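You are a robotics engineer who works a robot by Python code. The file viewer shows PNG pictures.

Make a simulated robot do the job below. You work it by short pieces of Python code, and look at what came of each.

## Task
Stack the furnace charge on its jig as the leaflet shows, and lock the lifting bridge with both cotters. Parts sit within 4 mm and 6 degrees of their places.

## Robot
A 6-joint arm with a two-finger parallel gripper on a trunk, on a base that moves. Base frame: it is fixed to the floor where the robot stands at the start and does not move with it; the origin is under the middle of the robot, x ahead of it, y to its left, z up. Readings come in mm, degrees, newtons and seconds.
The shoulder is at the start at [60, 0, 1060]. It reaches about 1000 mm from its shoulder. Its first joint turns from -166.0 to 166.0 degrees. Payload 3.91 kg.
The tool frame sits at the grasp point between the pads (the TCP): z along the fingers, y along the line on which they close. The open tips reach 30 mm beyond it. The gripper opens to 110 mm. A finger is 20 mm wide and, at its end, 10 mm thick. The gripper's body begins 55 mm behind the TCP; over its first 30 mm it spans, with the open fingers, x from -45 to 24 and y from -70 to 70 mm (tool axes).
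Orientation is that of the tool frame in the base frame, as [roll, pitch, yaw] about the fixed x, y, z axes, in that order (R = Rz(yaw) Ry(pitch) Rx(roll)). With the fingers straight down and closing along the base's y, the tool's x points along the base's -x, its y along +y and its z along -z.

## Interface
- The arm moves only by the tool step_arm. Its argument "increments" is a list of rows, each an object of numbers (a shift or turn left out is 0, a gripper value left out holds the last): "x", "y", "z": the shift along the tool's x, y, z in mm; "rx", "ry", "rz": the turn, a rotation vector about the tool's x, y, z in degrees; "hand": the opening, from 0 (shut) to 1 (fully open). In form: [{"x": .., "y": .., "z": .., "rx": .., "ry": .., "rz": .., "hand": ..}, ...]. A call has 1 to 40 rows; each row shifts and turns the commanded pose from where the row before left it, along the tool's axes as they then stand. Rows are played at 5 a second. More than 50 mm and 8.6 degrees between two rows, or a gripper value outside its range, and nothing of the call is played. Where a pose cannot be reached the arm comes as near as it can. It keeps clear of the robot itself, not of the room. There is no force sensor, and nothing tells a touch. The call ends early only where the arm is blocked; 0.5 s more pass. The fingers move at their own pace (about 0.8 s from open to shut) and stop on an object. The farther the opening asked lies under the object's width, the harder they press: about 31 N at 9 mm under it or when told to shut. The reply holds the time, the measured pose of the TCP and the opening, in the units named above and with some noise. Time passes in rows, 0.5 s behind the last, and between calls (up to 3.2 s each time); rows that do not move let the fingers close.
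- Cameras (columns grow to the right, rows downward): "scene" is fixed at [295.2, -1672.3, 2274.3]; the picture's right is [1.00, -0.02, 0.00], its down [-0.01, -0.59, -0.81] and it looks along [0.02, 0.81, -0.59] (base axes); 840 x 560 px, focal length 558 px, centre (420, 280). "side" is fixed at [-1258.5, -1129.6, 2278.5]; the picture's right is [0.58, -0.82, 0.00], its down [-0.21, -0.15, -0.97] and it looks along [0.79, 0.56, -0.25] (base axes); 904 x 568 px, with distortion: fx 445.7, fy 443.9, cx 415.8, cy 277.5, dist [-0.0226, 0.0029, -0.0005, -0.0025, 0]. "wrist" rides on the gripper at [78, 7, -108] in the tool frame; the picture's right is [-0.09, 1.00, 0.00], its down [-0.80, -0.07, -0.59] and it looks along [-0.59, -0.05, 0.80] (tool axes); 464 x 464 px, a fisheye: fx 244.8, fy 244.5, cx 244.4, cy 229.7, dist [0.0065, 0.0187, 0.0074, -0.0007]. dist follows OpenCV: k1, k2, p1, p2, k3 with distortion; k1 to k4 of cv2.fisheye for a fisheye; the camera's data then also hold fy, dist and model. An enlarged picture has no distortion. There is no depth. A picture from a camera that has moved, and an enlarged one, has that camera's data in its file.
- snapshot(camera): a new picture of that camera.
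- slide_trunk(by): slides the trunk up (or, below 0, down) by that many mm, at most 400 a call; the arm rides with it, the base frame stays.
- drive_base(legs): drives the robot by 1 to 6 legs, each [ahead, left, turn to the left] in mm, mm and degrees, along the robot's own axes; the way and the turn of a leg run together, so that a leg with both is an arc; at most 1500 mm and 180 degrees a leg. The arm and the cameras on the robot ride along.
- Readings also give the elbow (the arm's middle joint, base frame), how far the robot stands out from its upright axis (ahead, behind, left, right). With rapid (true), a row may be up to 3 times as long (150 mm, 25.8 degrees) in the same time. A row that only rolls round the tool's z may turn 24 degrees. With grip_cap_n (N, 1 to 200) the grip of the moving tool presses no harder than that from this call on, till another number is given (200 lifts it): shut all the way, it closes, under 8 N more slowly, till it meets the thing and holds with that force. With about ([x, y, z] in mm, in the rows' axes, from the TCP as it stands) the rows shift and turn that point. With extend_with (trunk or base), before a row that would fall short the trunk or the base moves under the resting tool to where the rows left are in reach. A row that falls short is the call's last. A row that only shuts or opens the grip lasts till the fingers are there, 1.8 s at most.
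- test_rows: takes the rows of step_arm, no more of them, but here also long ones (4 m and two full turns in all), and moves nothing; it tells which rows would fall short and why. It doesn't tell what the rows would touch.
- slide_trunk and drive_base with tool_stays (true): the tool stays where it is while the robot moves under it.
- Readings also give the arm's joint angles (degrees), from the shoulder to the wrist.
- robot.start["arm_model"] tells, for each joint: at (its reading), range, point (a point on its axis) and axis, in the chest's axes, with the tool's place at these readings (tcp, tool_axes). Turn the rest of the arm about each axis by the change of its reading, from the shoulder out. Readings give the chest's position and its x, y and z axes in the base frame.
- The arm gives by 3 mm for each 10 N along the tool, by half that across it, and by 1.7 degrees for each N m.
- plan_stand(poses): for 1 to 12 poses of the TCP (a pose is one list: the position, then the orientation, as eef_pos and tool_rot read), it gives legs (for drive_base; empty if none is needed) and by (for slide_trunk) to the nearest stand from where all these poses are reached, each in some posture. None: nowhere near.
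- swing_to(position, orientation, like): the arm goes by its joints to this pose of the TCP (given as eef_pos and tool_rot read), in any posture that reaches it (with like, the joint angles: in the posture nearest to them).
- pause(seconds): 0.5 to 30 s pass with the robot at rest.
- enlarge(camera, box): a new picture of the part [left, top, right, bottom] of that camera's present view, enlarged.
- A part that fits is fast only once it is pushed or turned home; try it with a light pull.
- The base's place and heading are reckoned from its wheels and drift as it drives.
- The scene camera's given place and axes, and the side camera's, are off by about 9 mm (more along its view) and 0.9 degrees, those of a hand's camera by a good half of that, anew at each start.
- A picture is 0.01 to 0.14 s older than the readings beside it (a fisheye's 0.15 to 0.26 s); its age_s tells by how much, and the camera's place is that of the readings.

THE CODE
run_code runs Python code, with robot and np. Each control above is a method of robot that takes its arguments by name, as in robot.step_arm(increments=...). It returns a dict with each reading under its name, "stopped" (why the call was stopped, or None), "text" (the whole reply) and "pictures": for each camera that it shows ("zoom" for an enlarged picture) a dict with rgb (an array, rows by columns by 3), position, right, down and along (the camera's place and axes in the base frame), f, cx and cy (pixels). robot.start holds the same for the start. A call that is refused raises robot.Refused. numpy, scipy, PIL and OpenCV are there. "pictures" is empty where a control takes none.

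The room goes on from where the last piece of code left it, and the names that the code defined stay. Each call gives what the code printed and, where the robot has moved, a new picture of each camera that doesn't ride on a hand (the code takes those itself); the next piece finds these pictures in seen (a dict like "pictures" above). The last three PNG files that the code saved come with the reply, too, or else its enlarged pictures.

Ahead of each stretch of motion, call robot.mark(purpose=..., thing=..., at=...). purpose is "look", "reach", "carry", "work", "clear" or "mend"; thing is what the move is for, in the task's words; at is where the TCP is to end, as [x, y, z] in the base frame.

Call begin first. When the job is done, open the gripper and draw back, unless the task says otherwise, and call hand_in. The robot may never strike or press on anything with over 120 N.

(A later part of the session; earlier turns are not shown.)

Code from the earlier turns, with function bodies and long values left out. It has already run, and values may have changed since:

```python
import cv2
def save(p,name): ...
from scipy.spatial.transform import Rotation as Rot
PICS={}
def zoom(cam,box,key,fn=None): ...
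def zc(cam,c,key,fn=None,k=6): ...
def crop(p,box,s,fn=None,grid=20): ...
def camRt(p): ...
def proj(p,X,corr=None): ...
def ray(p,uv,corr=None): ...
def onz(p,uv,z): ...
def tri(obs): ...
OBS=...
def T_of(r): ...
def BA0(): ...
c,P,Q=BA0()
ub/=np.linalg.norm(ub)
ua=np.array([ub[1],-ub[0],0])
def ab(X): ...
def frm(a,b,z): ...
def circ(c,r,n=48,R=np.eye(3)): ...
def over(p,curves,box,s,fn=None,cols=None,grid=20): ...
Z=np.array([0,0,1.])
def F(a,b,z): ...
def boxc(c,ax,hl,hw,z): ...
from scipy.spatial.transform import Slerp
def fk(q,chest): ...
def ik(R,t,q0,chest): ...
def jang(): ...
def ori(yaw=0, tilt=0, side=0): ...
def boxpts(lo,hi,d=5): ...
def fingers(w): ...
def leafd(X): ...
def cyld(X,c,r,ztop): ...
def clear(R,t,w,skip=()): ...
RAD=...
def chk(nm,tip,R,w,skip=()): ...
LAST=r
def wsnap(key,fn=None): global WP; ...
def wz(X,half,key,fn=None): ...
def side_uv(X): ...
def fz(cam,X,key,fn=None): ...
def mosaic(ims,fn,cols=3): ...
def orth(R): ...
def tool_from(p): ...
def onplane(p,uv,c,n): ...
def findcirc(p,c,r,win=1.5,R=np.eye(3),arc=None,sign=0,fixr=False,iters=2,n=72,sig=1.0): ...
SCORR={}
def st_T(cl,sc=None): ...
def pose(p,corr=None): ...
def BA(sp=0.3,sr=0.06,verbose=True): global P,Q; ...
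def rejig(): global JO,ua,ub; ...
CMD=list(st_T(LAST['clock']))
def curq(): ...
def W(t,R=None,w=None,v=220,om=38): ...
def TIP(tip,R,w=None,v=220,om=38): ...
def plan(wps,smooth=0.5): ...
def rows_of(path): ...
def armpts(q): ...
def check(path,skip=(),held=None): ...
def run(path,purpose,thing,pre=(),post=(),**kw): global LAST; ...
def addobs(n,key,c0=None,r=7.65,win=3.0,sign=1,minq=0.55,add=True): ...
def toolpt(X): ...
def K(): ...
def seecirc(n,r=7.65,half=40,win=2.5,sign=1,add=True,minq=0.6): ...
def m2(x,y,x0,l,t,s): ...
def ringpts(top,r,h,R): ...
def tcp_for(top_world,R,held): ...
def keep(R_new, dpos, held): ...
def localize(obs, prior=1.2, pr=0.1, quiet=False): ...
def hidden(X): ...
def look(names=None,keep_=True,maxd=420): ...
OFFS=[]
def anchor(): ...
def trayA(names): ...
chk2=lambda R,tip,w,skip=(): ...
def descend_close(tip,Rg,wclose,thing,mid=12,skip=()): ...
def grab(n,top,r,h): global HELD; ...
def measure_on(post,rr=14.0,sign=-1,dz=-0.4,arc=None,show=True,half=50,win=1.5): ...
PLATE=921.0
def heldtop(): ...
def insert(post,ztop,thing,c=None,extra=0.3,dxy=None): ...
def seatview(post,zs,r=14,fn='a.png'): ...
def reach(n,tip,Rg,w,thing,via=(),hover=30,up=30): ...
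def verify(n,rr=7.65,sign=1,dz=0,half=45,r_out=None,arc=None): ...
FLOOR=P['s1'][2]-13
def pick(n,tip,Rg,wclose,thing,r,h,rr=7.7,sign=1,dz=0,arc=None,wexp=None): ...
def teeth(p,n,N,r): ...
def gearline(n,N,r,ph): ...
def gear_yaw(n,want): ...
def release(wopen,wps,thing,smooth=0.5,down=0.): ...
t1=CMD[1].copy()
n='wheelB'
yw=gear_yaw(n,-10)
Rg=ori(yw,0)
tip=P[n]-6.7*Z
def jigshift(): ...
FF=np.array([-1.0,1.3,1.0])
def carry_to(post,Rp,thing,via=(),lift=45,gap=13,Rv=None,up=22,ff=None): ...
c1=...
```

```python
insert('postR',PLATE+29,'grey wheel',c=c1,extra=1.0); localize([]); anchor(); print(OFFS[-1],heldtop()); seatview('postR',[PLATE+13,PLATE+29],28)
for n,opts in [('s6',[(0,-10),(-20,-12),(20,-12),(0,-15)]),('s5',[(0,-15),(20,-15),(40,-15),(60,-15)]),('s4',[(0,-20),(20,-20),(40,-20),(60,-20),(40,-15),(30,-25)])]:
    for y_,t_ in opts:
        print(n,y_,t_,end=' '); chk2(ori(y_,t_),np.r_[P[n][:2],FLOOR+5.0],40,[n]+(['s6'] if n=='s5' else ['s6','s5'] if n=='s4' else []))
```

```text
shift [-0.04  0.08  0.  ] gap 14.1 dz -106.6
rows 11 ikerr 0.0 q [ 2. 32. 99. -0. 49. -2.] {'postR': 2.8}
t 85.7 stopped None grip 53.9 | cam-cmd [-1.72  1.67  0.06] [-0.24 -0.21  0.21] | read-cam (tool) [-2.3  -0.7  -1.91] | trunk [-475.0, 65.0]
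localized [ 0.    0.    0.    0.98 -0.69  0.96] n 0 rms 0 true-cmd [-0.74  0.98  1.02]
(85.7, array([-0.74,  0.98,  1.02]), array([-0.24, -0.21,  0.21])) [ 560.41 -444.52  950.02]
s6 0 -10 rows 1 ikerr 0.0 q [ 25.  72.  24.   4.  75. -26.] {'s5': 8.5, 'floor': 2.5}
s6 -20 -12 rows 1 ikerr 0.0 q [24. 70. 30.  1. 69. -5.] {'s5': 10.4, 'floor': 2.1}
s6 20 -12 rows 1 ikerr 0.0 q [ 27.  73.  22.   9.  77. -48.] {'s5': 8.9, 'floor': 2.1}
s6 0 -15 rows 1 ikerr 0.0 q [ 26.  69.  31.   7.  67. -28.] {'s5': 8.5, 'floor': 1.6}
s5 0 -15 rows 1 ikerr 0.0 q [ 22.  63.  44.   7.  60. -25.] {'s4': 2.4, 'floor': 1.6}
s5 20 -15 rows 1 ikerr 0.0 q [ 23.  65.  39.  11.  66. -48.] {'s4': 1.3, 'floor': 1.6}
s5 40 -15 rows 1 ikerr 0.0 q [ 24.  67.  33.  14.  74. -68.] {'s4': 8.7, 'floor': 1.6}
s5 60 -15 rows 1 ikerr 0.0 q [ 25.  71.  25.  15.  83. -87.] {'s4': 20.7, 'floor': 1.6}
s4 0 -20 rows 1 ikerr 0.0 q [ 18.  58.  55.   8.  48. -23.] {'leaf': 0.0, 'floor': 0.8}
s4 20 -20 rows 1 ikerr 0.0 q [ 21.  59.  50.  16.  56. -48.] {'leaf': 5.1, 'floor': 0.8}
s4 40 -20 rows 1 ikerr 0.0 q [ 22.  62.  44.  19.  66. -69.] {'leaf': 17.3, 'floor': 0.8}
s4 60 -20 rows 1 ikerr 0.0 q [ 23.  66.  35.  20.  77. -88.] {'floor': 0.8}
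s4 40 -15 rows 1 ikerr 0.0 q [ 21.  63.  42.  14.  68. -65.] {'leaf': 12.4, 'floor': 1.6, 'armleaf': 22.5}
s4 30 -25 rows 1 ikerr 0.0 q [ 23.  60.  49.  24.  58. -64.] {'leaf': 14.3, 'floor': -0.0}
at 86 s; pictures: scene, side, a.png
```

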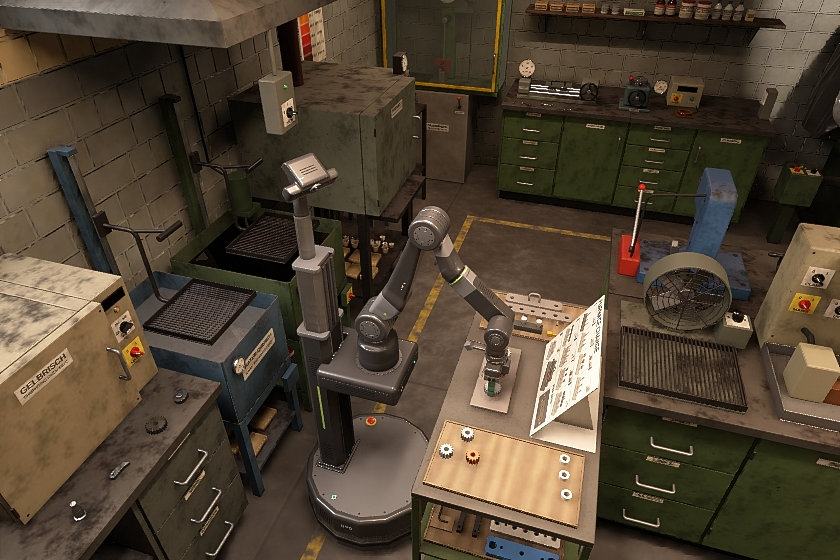

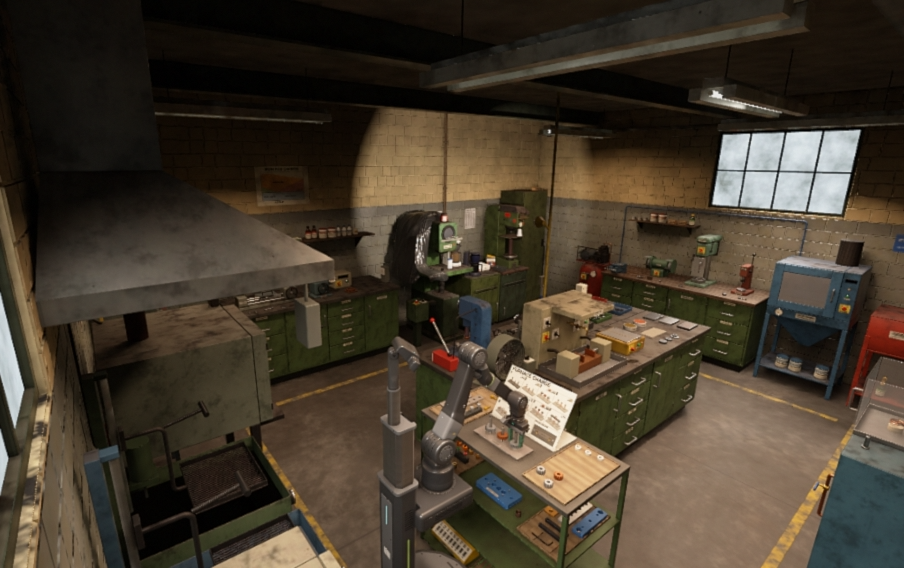

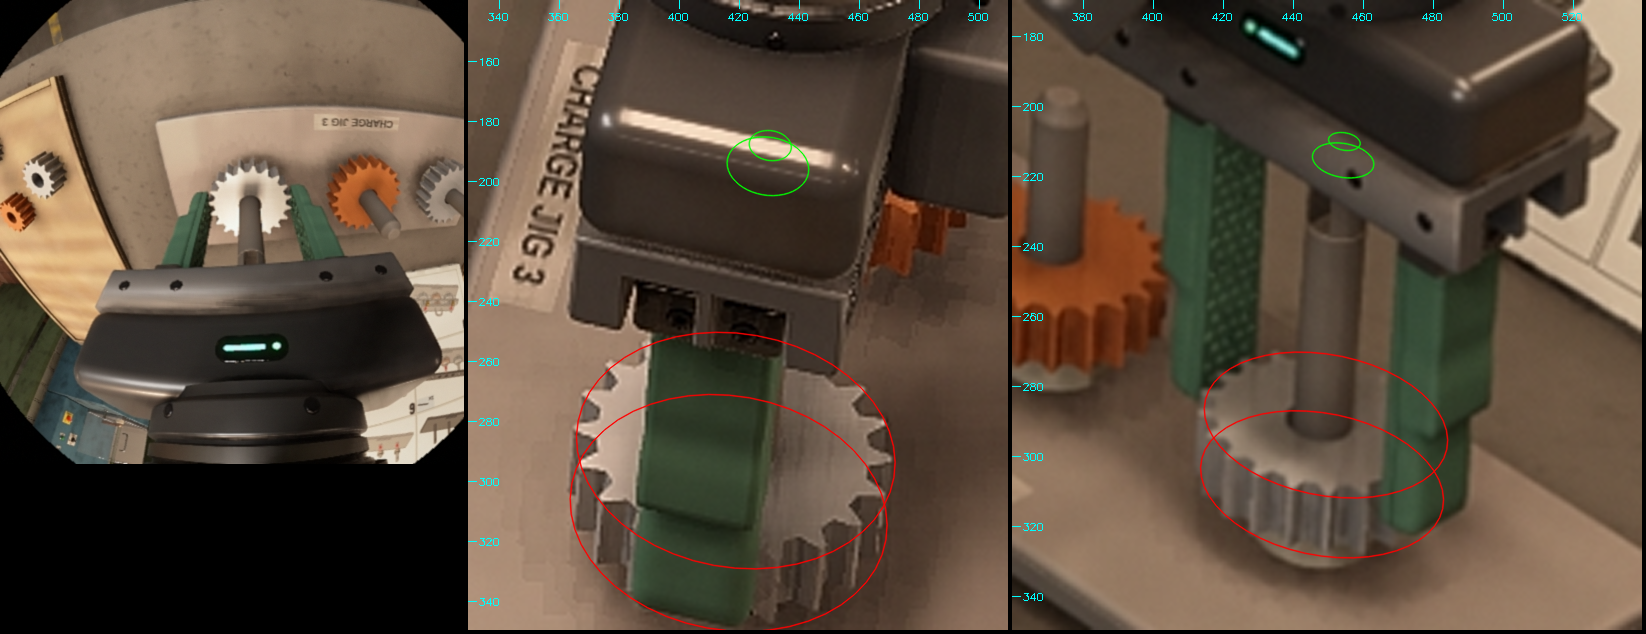

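```python
t1=CMD[1].copy()
release(69,[W(t1+[0,0,92],v=200),W(t1-18*ub+12*ua+[0,0,108])],'grey wheel',down=0.4)
localize([],quiet=True); anchor(); seatview('postR',[PLATE+13,PLATE+29],28,'b.png')
for k_,pn in zip('LMR',['postL','postM','postR']): P['stack'+k_]=np.r_[P[pn][:2],PLATE+29]; RAD['stack'+k_]=28
n='s6'; trayA([n]); Rg=ori(-5,-14); tip=np.r_[P[n][:2],FLOOR+4.2]
if reach(n,tip,Rg,42,'spacer',via=[TIP(frm(110,-235,1040),ori(-3,-8),50)],hover=30): c1=verify(n,rr=7.75)
```

```text
rows 6 ikerr 0.0 q [ 4. 24. 89. -0. 67. -5.] {'postR': 10.6}
t 88.2 stopped None grip 68.5 | cam-cmd [-0.37  0.58 -0.69] [-0.14 -0.23  0.07] | read-cam (tool) [0.23 0.68 0.55] | trunk [-475.0, 65.0]
s6 w88.2_scs6 d [0.03 0.08 0.  ] r 7.69 q 0.96 ok
rows 13 ikerr 0.0 q [ 25.  67.  29.   5.  70. -22.] {'s6': 20.8, 's5': 23.5}
t 91.8 stopped None grip 41.6 | cam-cmd [ 1.41 -1.56  1.97] [-0.08 -0.15  0.05] | read-cam (tool) [ 0.6  -0.43 -0.87] | trunk [-475.0, 65.0]
  s4 [2.99 0.68] 7.81 1.0 ;  s5 [2.67 0.23] 7.79 1.0 ;
localized [-0.03  0.02  0.03 -2.16 -0.15 -0.79] n 2 rms 0.27 true-cmd [-0.74 -1.71  1.18]
offs (array([-0.74, -1.71,  1.18]), array([-0.11, -0.13,  0.08]))
s6 off by [0.05 0.16 0.  ] r 7.72 q 1.0
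at 92 s; pictures: scene, side, b.png, a.png
```

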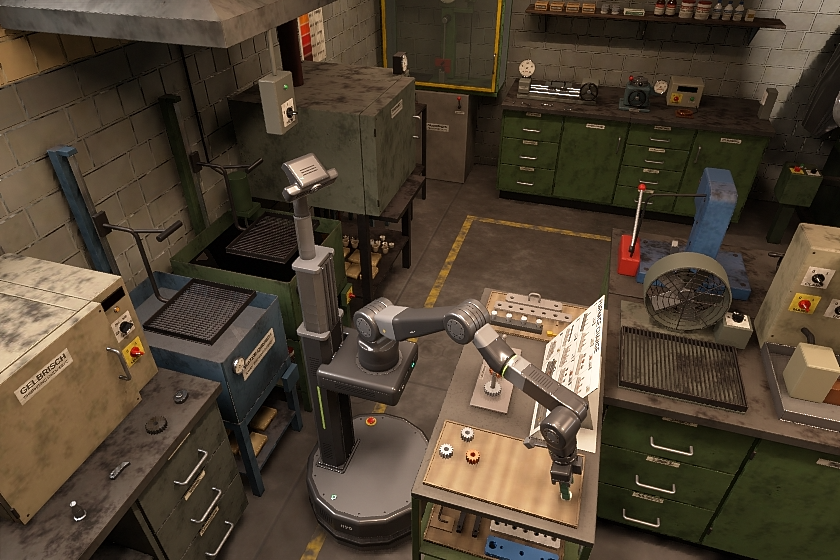

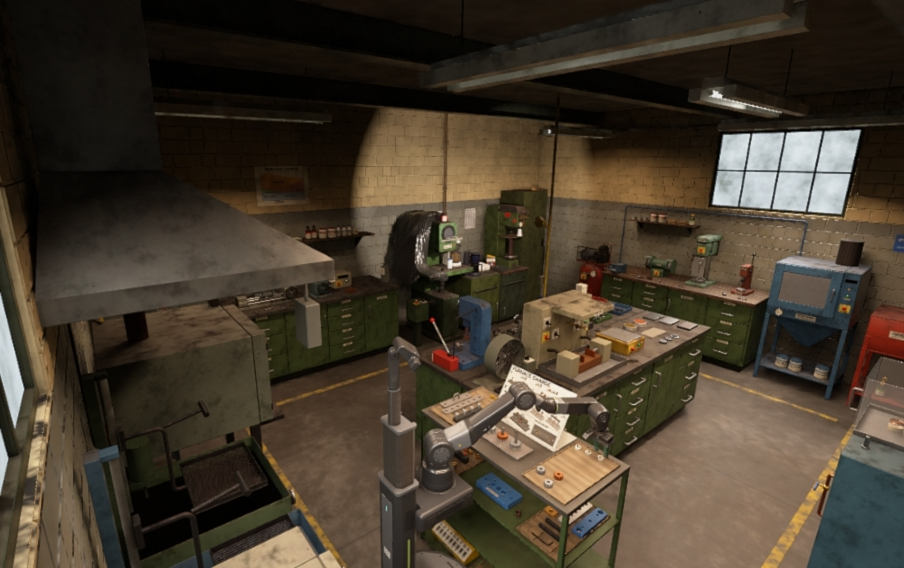

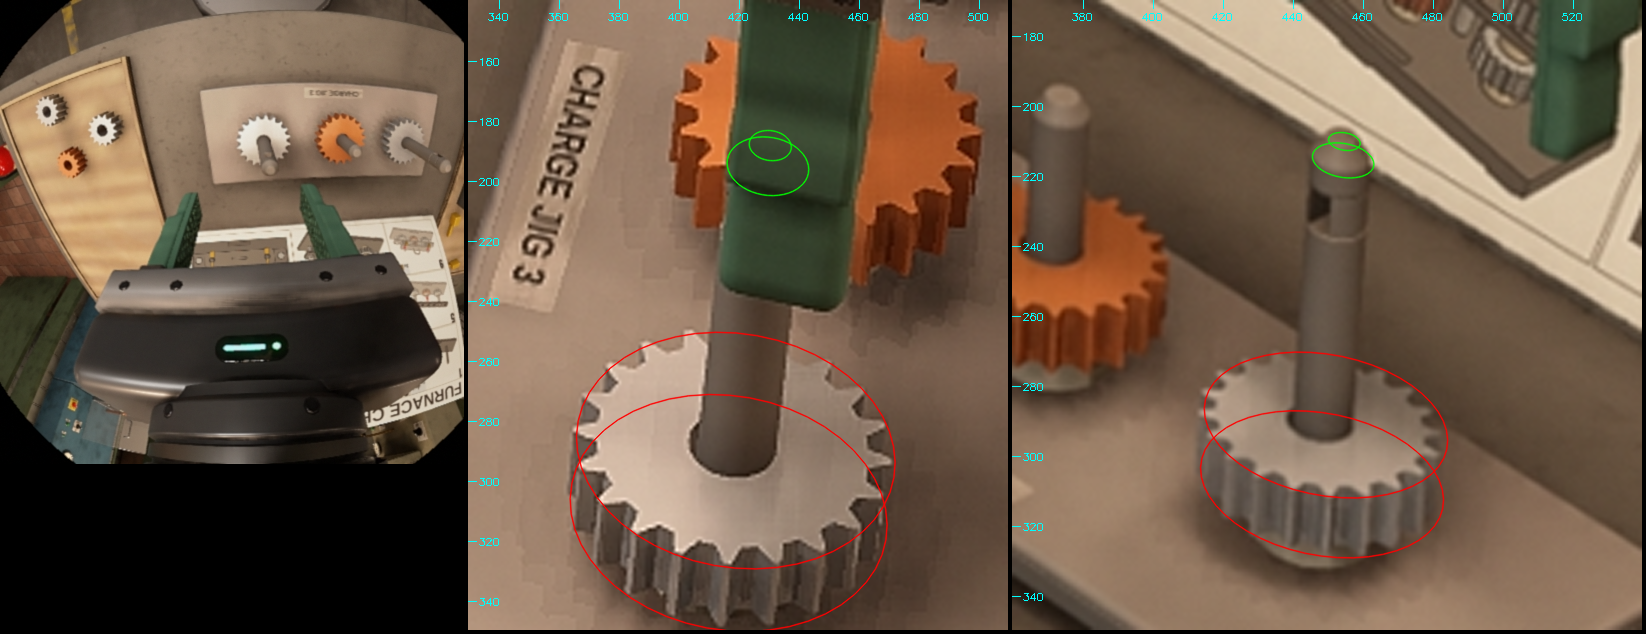

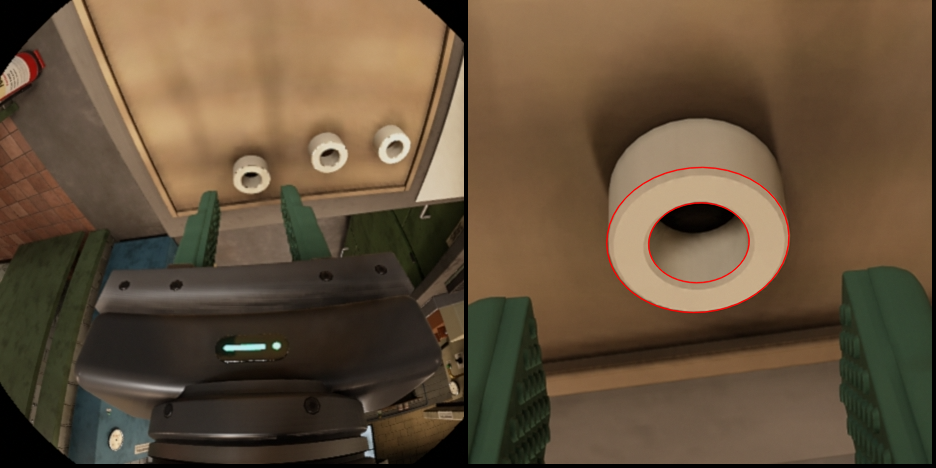

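```python
if pick(n,tip,Rg,19,'spacer',14,13.2,rr=7.75,wexp=26.5):
    path=carry_to('postL',ori(0,-14),'spacer',via=[frm(120,-230,1045),frm(35,-60,1072)],Rv=ori(-2,-14),up=22)
    run(path,'carry','spacer'); look(); anchor(); print(OFFS[-1]); c1=measure_on('postL',rr=7.75,sign=1,dz=0,win=0.6)
```

```text
rows 5 ikerr 0.0 q [ 25.  69.  31.   5.  67. -22.] {'s5': 13.5, 'floor': 1.0}
t 93.8 stopped None grip 26.6 | cam-cmd [ 0.9   1.56 -1.36] [-0.02 -0.1   0.13] | read-cam (tool) [-0.86  0.54 -0.33] | trunk [-475.0, 65.0]
  s4 [1.39 0.63] 7.74 1.0 ;  s5 [1.29 0.58] 7.76 1.0 ;
localized [-0.01  0.    0.02 -0.56 -0.43  0.03] n 2 rms 0.23 true-cmd [ 0.34  1.13 -1.33]
offs (array([ 0.34,  1.13, -1.33]), array([-0.02, -0.09,  0.16]))
s6 off by [0.51 1.03 0.  ] r 7.74 q 1.0
held [-2.62 -0.06 20.18]
rows 19 ikerr 0.0 q [-24.  17. 103.  -8.  47.  28.] {'s5': 20.1, 'floor': 5.1, 'h_postL': 15.0, 'postL': 17.3}
t 98.8 stopped None grip 26.6 | cam-cmd [-0.27 -2.16 -1.59] [-0.24  0.07 -0.26] | read-cam (tool) [-1.31  0.2  -0.96] | trunk [-475.0, 65.0]
  postL [1.52 0.07] 4.31 0.6 REJ;  postR [-0.74  0.48] 3.84 0.91 ;  postM [-1.18  0.7 ] 4.04 0.82 ;  h4 [-1.11  0.96] 7.87 0.88 ;
localized [-0.04 -0.02 -0.05  1.56 -0.62  0.63] n 3 rms 0.52 true-cmd [ 1.28 -2.77 -0.95]
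(98.8, array([ 1.28, -2.77, -0.95]), array([-0.28,  0.05, -0.31]))
held moved in grip [-0.09 -0.02  0.  ] r 7.73 q 1.0 tilt [-0.26  0.14]
need [ -0.17   1.62 -26.25]
at 99 s; pictures: scene, side, b.png, a.png
```

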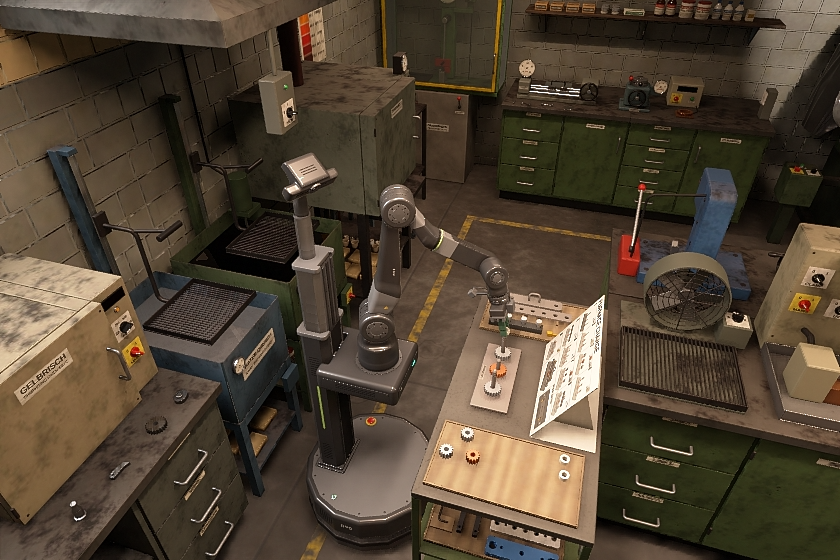

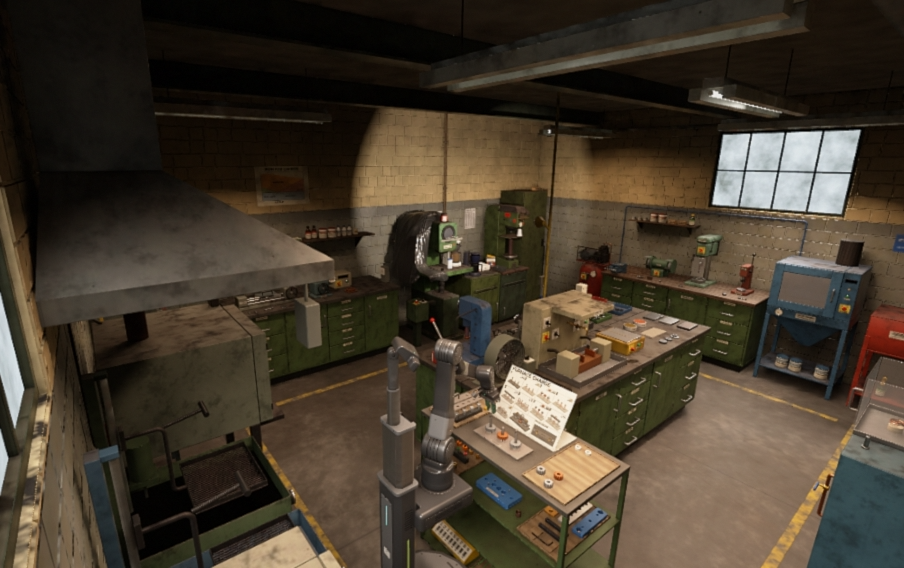

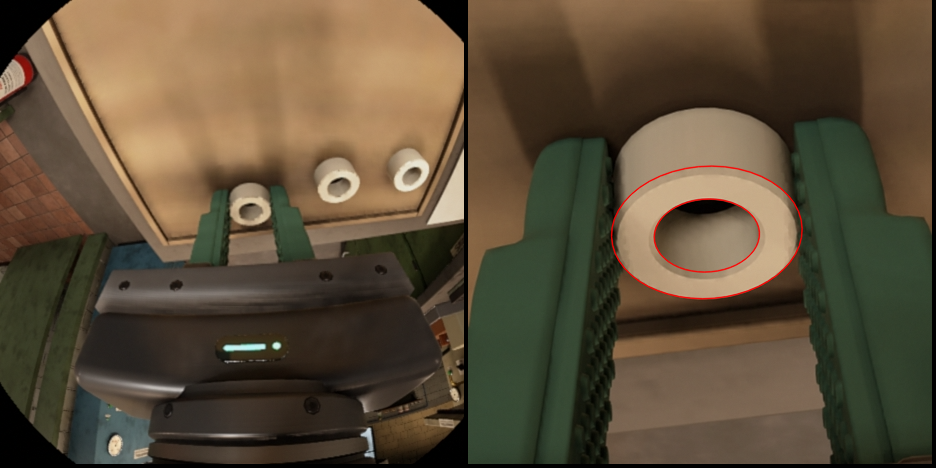

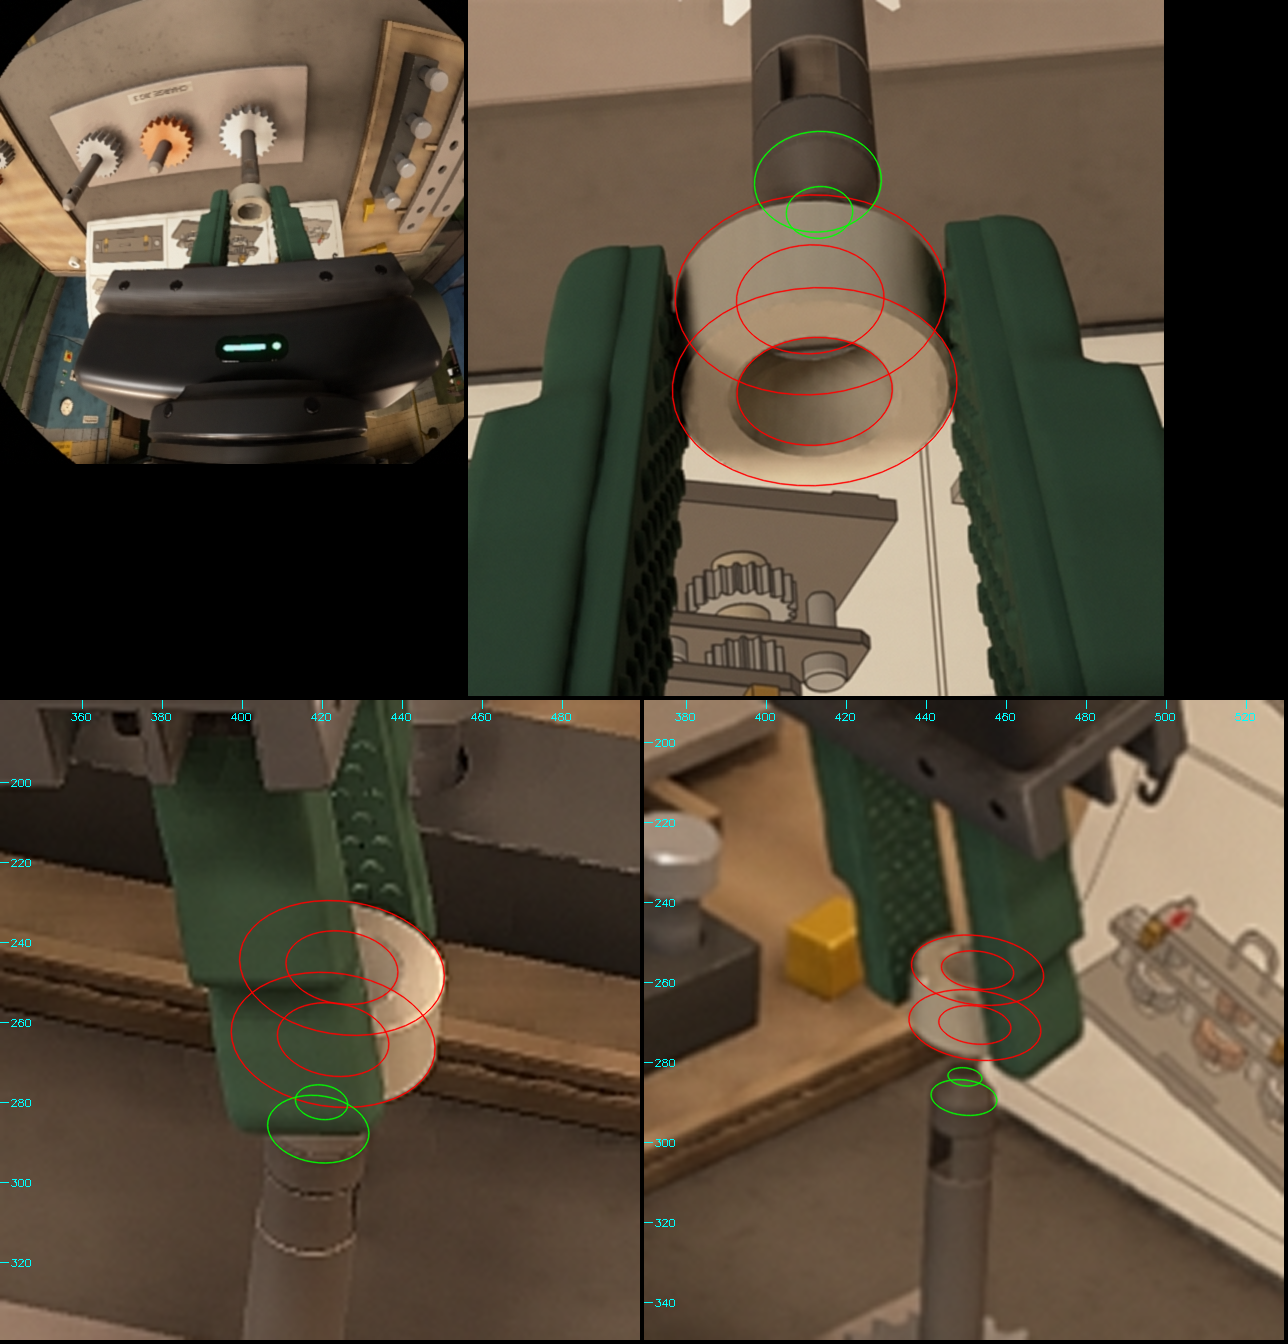

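```python
wz(P['postL']-14*Z,38,'slotL_a')
S2=963.4
insert('postL',S2,'spacer',c=c1,extra=1.0); localize([]); anchor(); print(OFFS[-1],heldtop()); seatview('postL',[S2-12.4,S2],14)
crop(PICS['slotL_a'],(130,90,330,330),4,'b.png')
```

```text
shift [-0.17  1.62  0.  ] gap 13.1 dz -89.2
rows 10 ikerr 0.0 q [-24.  27. 109. -11.  31.  32.] {'postL': 6.1, 'stackL': 0.0}
t 101.0 stopped None grip 26.6 | cam-cmd [-1.03  0.85  0.75] [-0.24  0.11 -0.22] | read-cam (tool) [-1.12  0.98 -0.25] | trunk [-475.0, 65.0]
localized [0.   0.   0.   0.64 0.3  0.26] n 0 rms 0 true-cmd [-0.39  1.15  1.01]
(101.0, array([-0.39,  1.15,  1.01]), array([-0.24,  0.11, -0.22])) [ 614.93 -283.02  963.4 ]
at 101 s; pictures: scene, side, a.png, b.png
```

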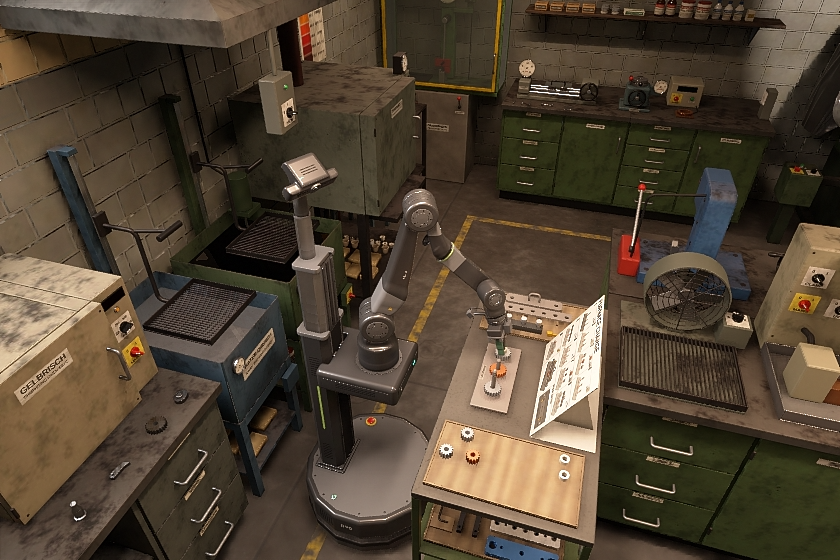

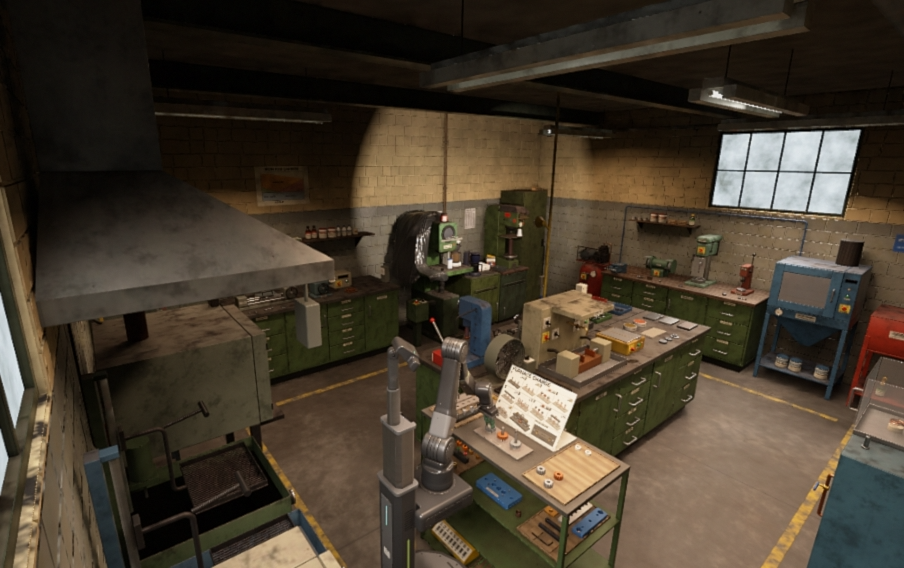

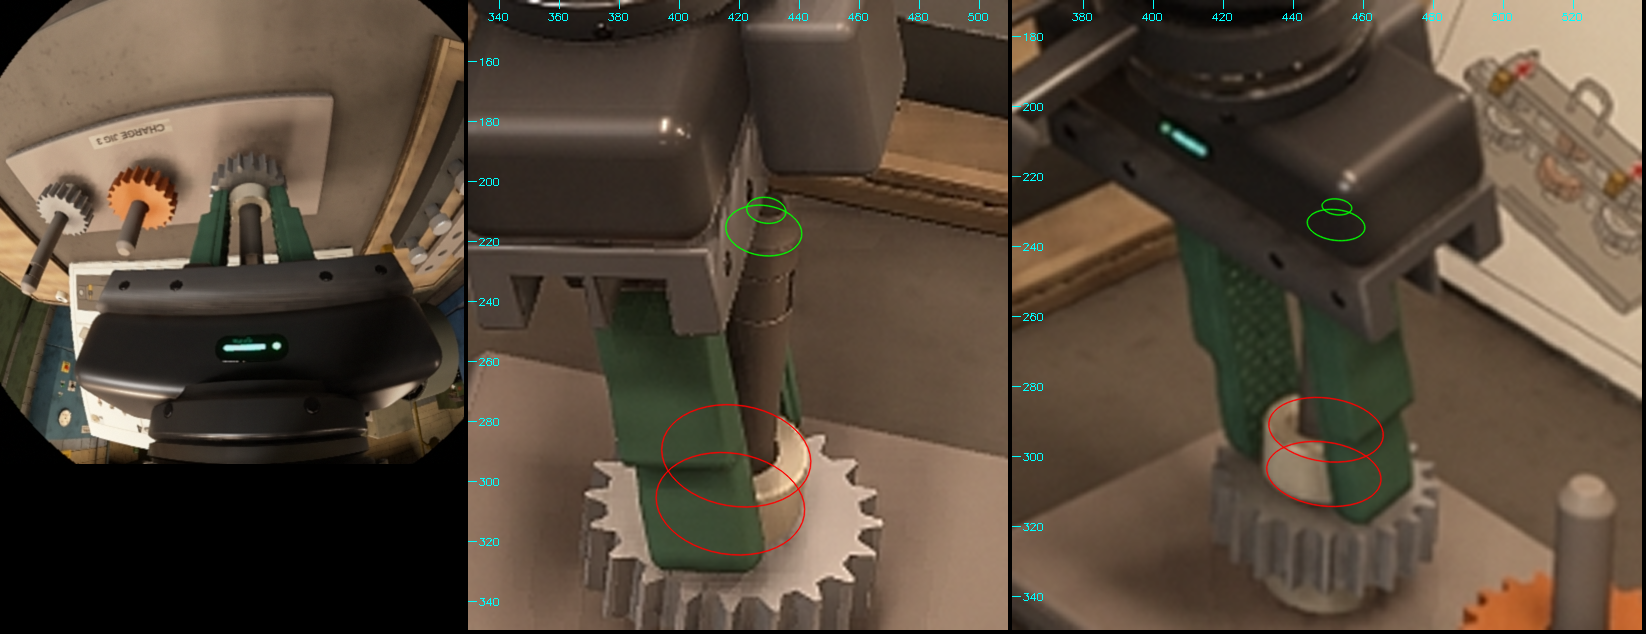

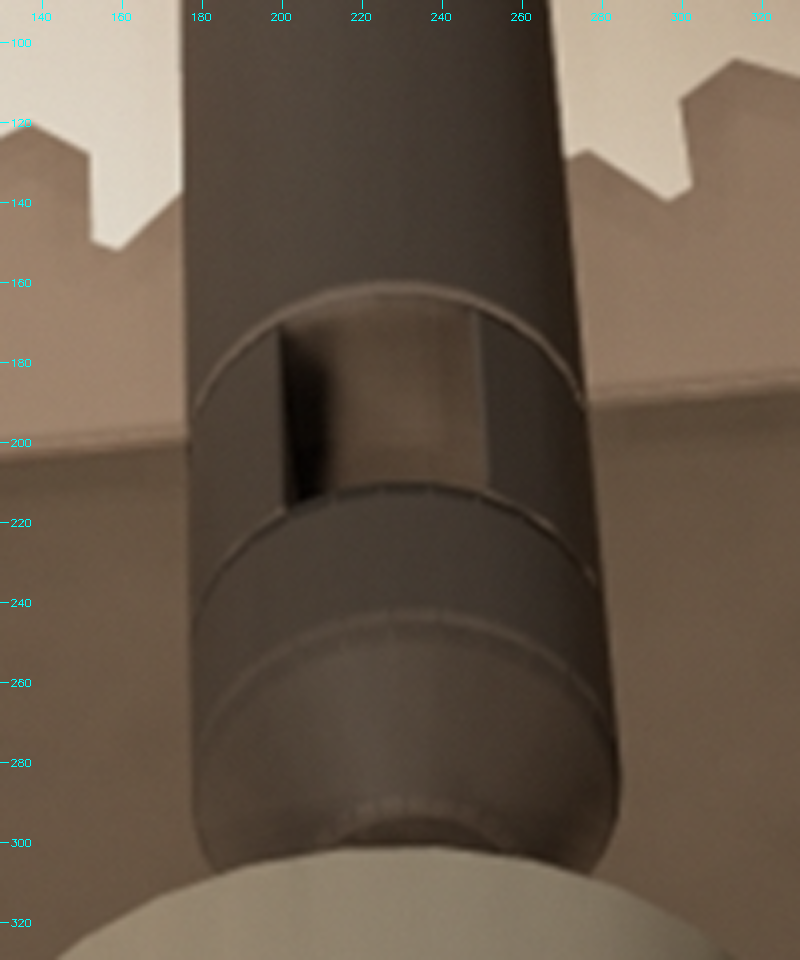

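```python
t1=CMD[1].copy()
release(41,[W(t1+[0,0,85],v=190),W(t1-18*ub+5*ua+[0,0,102])],'spacer')
localize([],quiet=True); anchor(); seatview('postL',[S2-12.4,S2],14,'b.png')
n='s5'; trayA([n]); Rg=ori(50,-17); tip=np.r_[P[n][:2],FLOOR+5.6]
if reach(n,tip,Rg,41,'spacer',via=[TIP(frm(45,-110,1058),ori(22,-15)),TIP(frm(150,-275,1025),ori(42,-17))],hover=30): c1=verify(n,rr=7.75)
```

```text
rows 6 ikerr 0.0 q [-21.  16. 101.  -6.  50.  24.] {'postL': 11.3, 'stackL': 7.4}
t 103.1 stopped None grip 40.6 | cam-cmd [-1.1   2.31 -0.63] [-0.21  0.14 -0.21] | read-cam (tool) [-2.63 -0.19 -0.56] | trunk [-475.0, 65.0]
s5 w103.1_scs5 d [-0.02 -0.1   0.  ] r 7.67 q 0.92 ok
rows 16 ikerr 0.0 q [ 25.  67.  28.  17.  81. -78.] {'s5': 21.4}
t 107.5 stopped None grip 40.6 | cam-cmd [-0.5   0.51  1.34] [ 0.03 -0.14 -0.38] | read-cam (tool) [-0.05  0.22 -1.82] | trunk [-475.0, 65.0]

localized [ 0.    0.    0.   -0.26 -0.03  0.88] n 0 rms 0 true-cmd [-0.76  0.48  2.22]
offs (array([-0.76,  0.48,  2.22]), array([ 0.03, -0.14, -0.38]))
s5 off by [1.37 1.48 0.  ] r 7.76 q 1.0
at 107 s; pictures: scene, side, b.png, a.png
```

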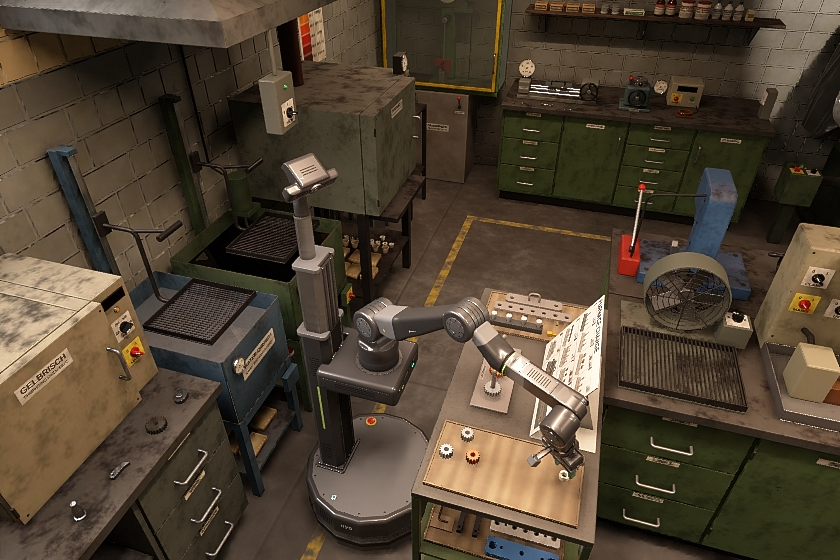

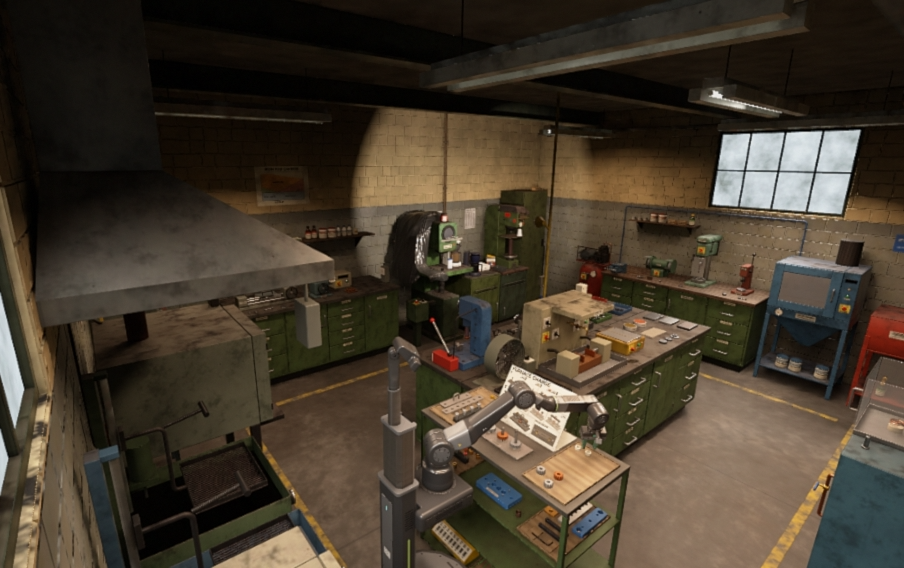

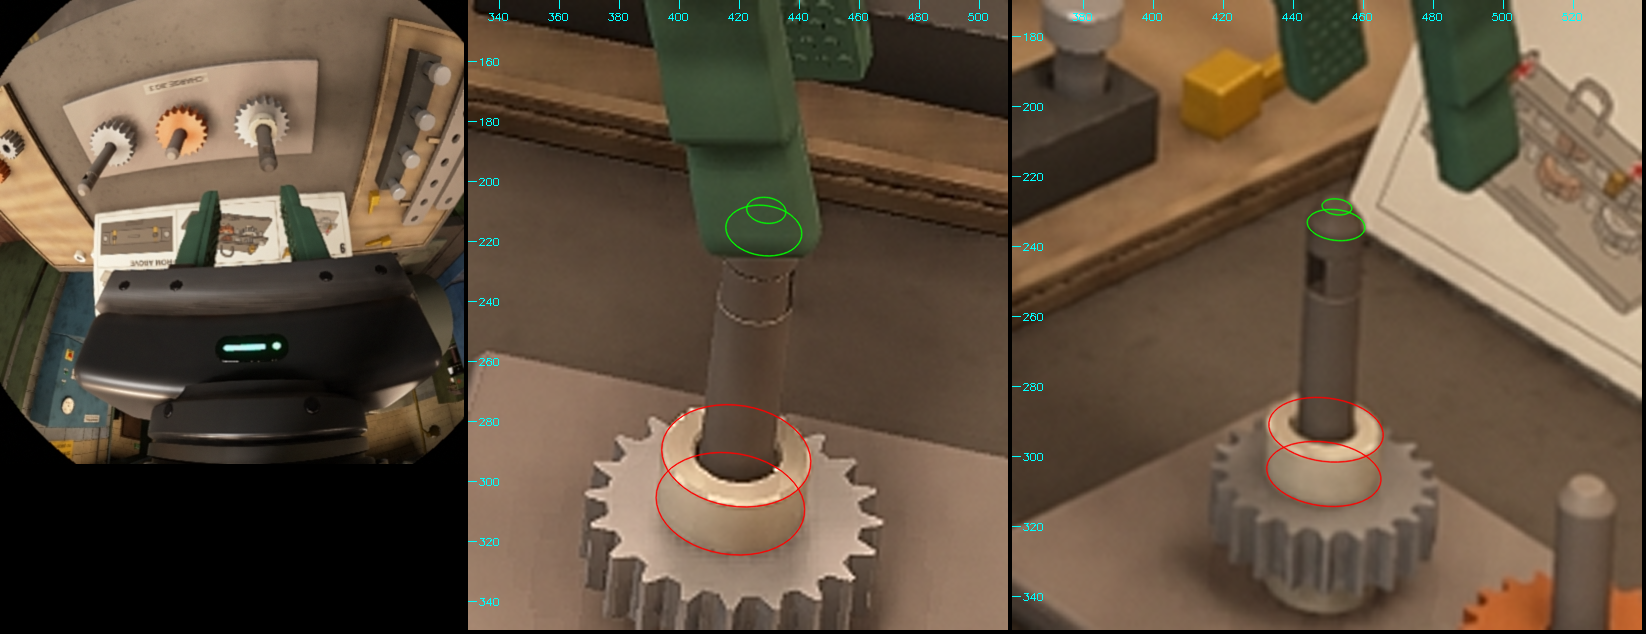

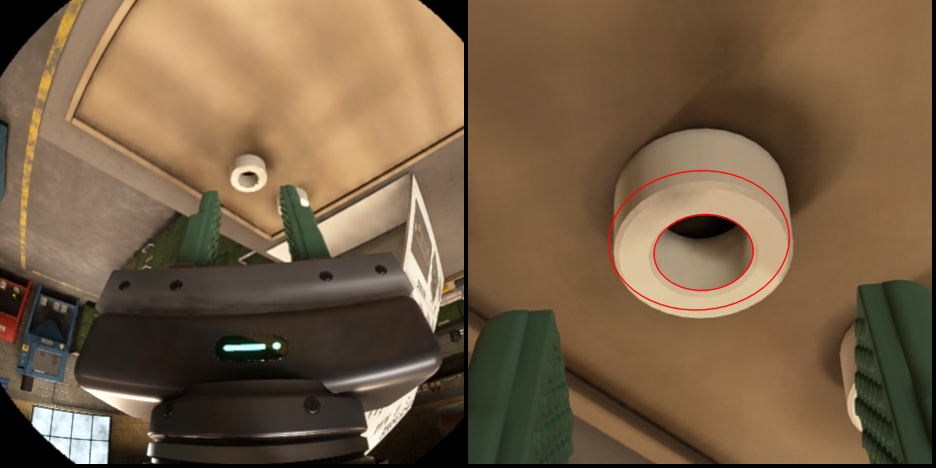

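```python
def selfref(n,c1):
    key=K()+'_t'; obs=[(P[m],k_,uv) for m in OBS for k_,uv in OBS[m] if k_.startswith(K()+'_')]+[(P[n],key,tuple(proj(PICS[key],c1)))]
    localize(obs); CMD[1]=st_T(LAST['clock'])[1]
selfref(n,c1)
def pick(n,tip,Rg,wclose,thing,r,h,rr=7.7,sign=1,dz=0,arc=None,wexp=None):
    descend_close(tip,Rg,wclose,thing,skip=[n]); obs=look()
    if len(obs)<2:   # too few landmarks: a short move is truer than the readings
        cl=LAST['clock']; SCORR[cl][3:]+=0.7*(CMD[1]-st_T(cl)[1])*(1 if not obs else 0)
    anchor(); print('offs',OFFS[-1][1:])
    p=wz(P[n],50,K()+'_t'); c1,r1,ql,_=findcirc(p,P[n]+dz*Z,rr,win=2,sign=sign,iters=4,arc=arc); c1=c1-dz*Z; print(n,'off by',c1-P[n],'r',round(r1,2),'q',round(ql,2))
    mosaic([WP,over(p,[circ(c1,r1),circ(c1,r)],(0,0,464,464),1,grid=0)],'b.png')
    ok=ql>0.6 and abs(r1-rr)<0.3 and abs(LAST['grip_width']-(wexp or 2*r-1.5))<2
    if ok: grab(n,c1,r,h)
    else: print('PICK NOT CONFIRMED')
    return ok
chk2(ori(25,-17),np.r_[P['postM'][:2],955.5],41); chk2(ori(15,-17),np.r_[P['postM'][:2],955.5],41)
if pick(n,tip,Rg,19,'spacer',14,13.2,rr=7.75,wexp=26.5):
    path=carry_to('postM',ori(15,-17),'spacer',via=[frm(150,-270,1020),frm(50,-95,1065),frm(10,-18,1058)],Rv=None,up=22)
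```

```text
localized [-0.01  0.01 -0.   -0.72 -0.97 -0.25] n 1 rms 0.16 true-cmd [-1.21 -0.46  1.09]
rows 1 ikerr 0.0 q [ -6.  25. 108.  11.  31. -27.] {'postM': 13.5, 'postR': 13.4, 'stackM': 2.6}
rows 1 ikerr 0.0 q [ -8.  25. 110.   4.  29. -10.] {'postM': 13.5, 'postR': 20.0, 'stackM': 2.6}
rows 5 ikerr 0.0 q [ 25.  69.  30.  17.  78. -79.] {'s4': 15.7, 'floor': 1.9}
t 109.4 stopped None grip 26.8 | cam-cmd [ 1.74 -1.61 -1.92] [ 0.09 -0.06  0.04] | read-cam (tool) [-1.19 -0.45 -0.28] | trunk [-475.0, 65.0]

localized [0.   0.   0.   0.57 0.08 0.31] n 0 rms 0 true-cmd [ 2.31 -1.53 -1.62]
offs (array([ 0.69, -0.46, -0.48]), array([ 0.09, -0.06,  0.04]))
s5 off by [ 0.61 -0.53  0.  ] r 7.78 q 1.0
held [-2.17 -0.04 22.4 ]
rows 18 ikerr 0.0 q [ -9.  18. 107.   3.  38.  -9.] {'s4': 18.0, 'floor': 6.9, 'h_postM': 15.0, 'postM': 18.7}
at 109 s; pictures: scene, side, b.png
```

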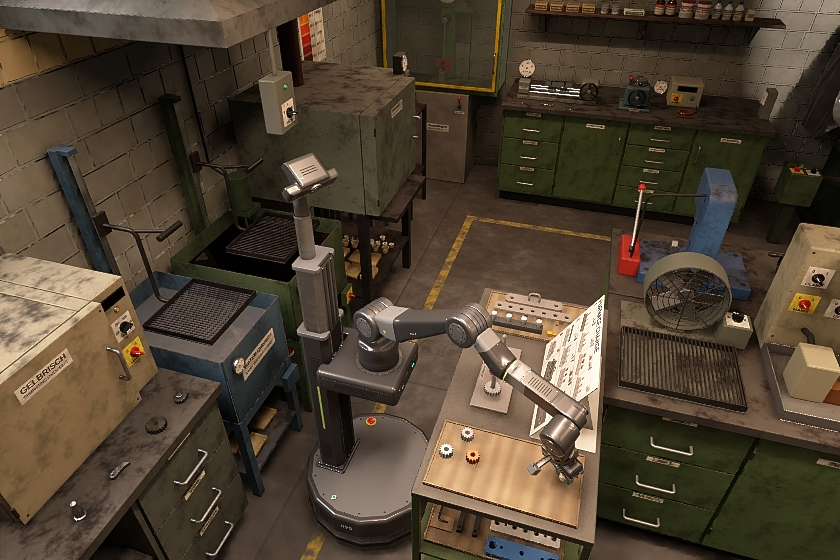

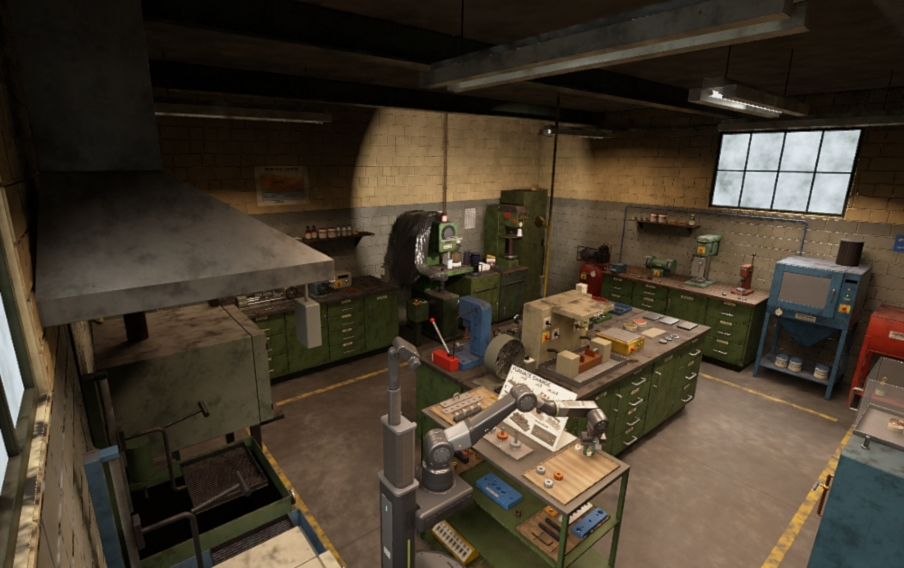

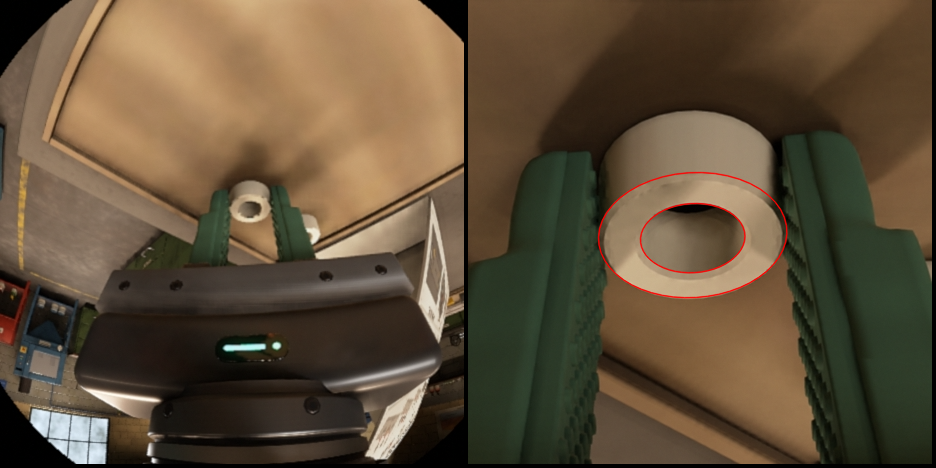

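```python
def carry_to(post,Rp,thing,via=(),lift=45,gap=13,up=22,ff=None,target=None,pts=None,om=38):
    hov=(P[post]+[0,0,gap+HELD['h']] if target is None else np.array(target))+(FF if ff is None else ff); ht=HELD['top']
    tops=[CMD[0]@ht+CMD[1]+[0,0,lift]]+[np.array(v_,float) for v_ in via]+[hov+[0,0,up]]
    s=np.r_[0,np.cumsum(np.linalg.norm(np.diff(tops,axis=0),axis=1))]; sl=Slerp([0,1],Rot.from_matrix([CMD[0],Rp]))
    wp=[W(CMD[1]+[0,0,lift],v=130)]
    for tp,f in zip(tops[1:],s[1:]/s[-1]): R_=sl(min(f,1)).as_matrix(); wp.append(W(tcp_for(tp,R_,ht),R_,om=om))
    wp.append(W(tcp_for(hov,Rp,ht),Rp,v=70))
    path=plan(wp); check(path,[],ringpts(ht,HELD['r'],HELD['h'],HELD['R']) if pts is None else pts); return path
path=carry_to('postM',ori(18,-17),'spacer',via=[frm(150,-270,1020),frm(50,-95,1065),frm(10,-18,1058)],up=22)
run(path,'carry','spacer'); look(); anchor(); print(OFFS[-1]); c1=measure_on('postM',rr=7.75,sign=1,dz=0,win=0.6)
```

```text
rows 16 ikerr 0.0 q [ -8.  18. 106.   5.  39. -14.] {'s4': 18.1, 'floor': 7.0, 'h_postM': 15.0, 'postM': 18.7}
t 113.5 stopped None grip 26.8 | cam-cmd [-0.58  1.58 -1.66] [-0.01 -0.    0.07] | read-cam (tool) [-0.55 -0.27 -0.77] | trunk [-475.0, 65.0]
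  postL [-0.66  0.71] 3.87 0.96 ;  postR [-1.3  -0.22] 4.38 0.54 REJ;  postM [0.73 1.11] 4.12 0.58 REJ;
localized [-0.   -0.   -0.01  0.57 -0.92  0.58] n 1 rms 0.11 true-cmd [-0.    0.66 -1.09]
(113.5, array([-0.  ,  0.66, -1.09]), array([-0.01, -0.  ,  0.06]))
held moved in grip [ 0.01 -0.09  0.  ] r 7.84 q 0.91 tilt [-0.06  0.1 ]
need [  1.    -1.87 -26.11]
at 114 s; pictures: scene, side, a.png
```

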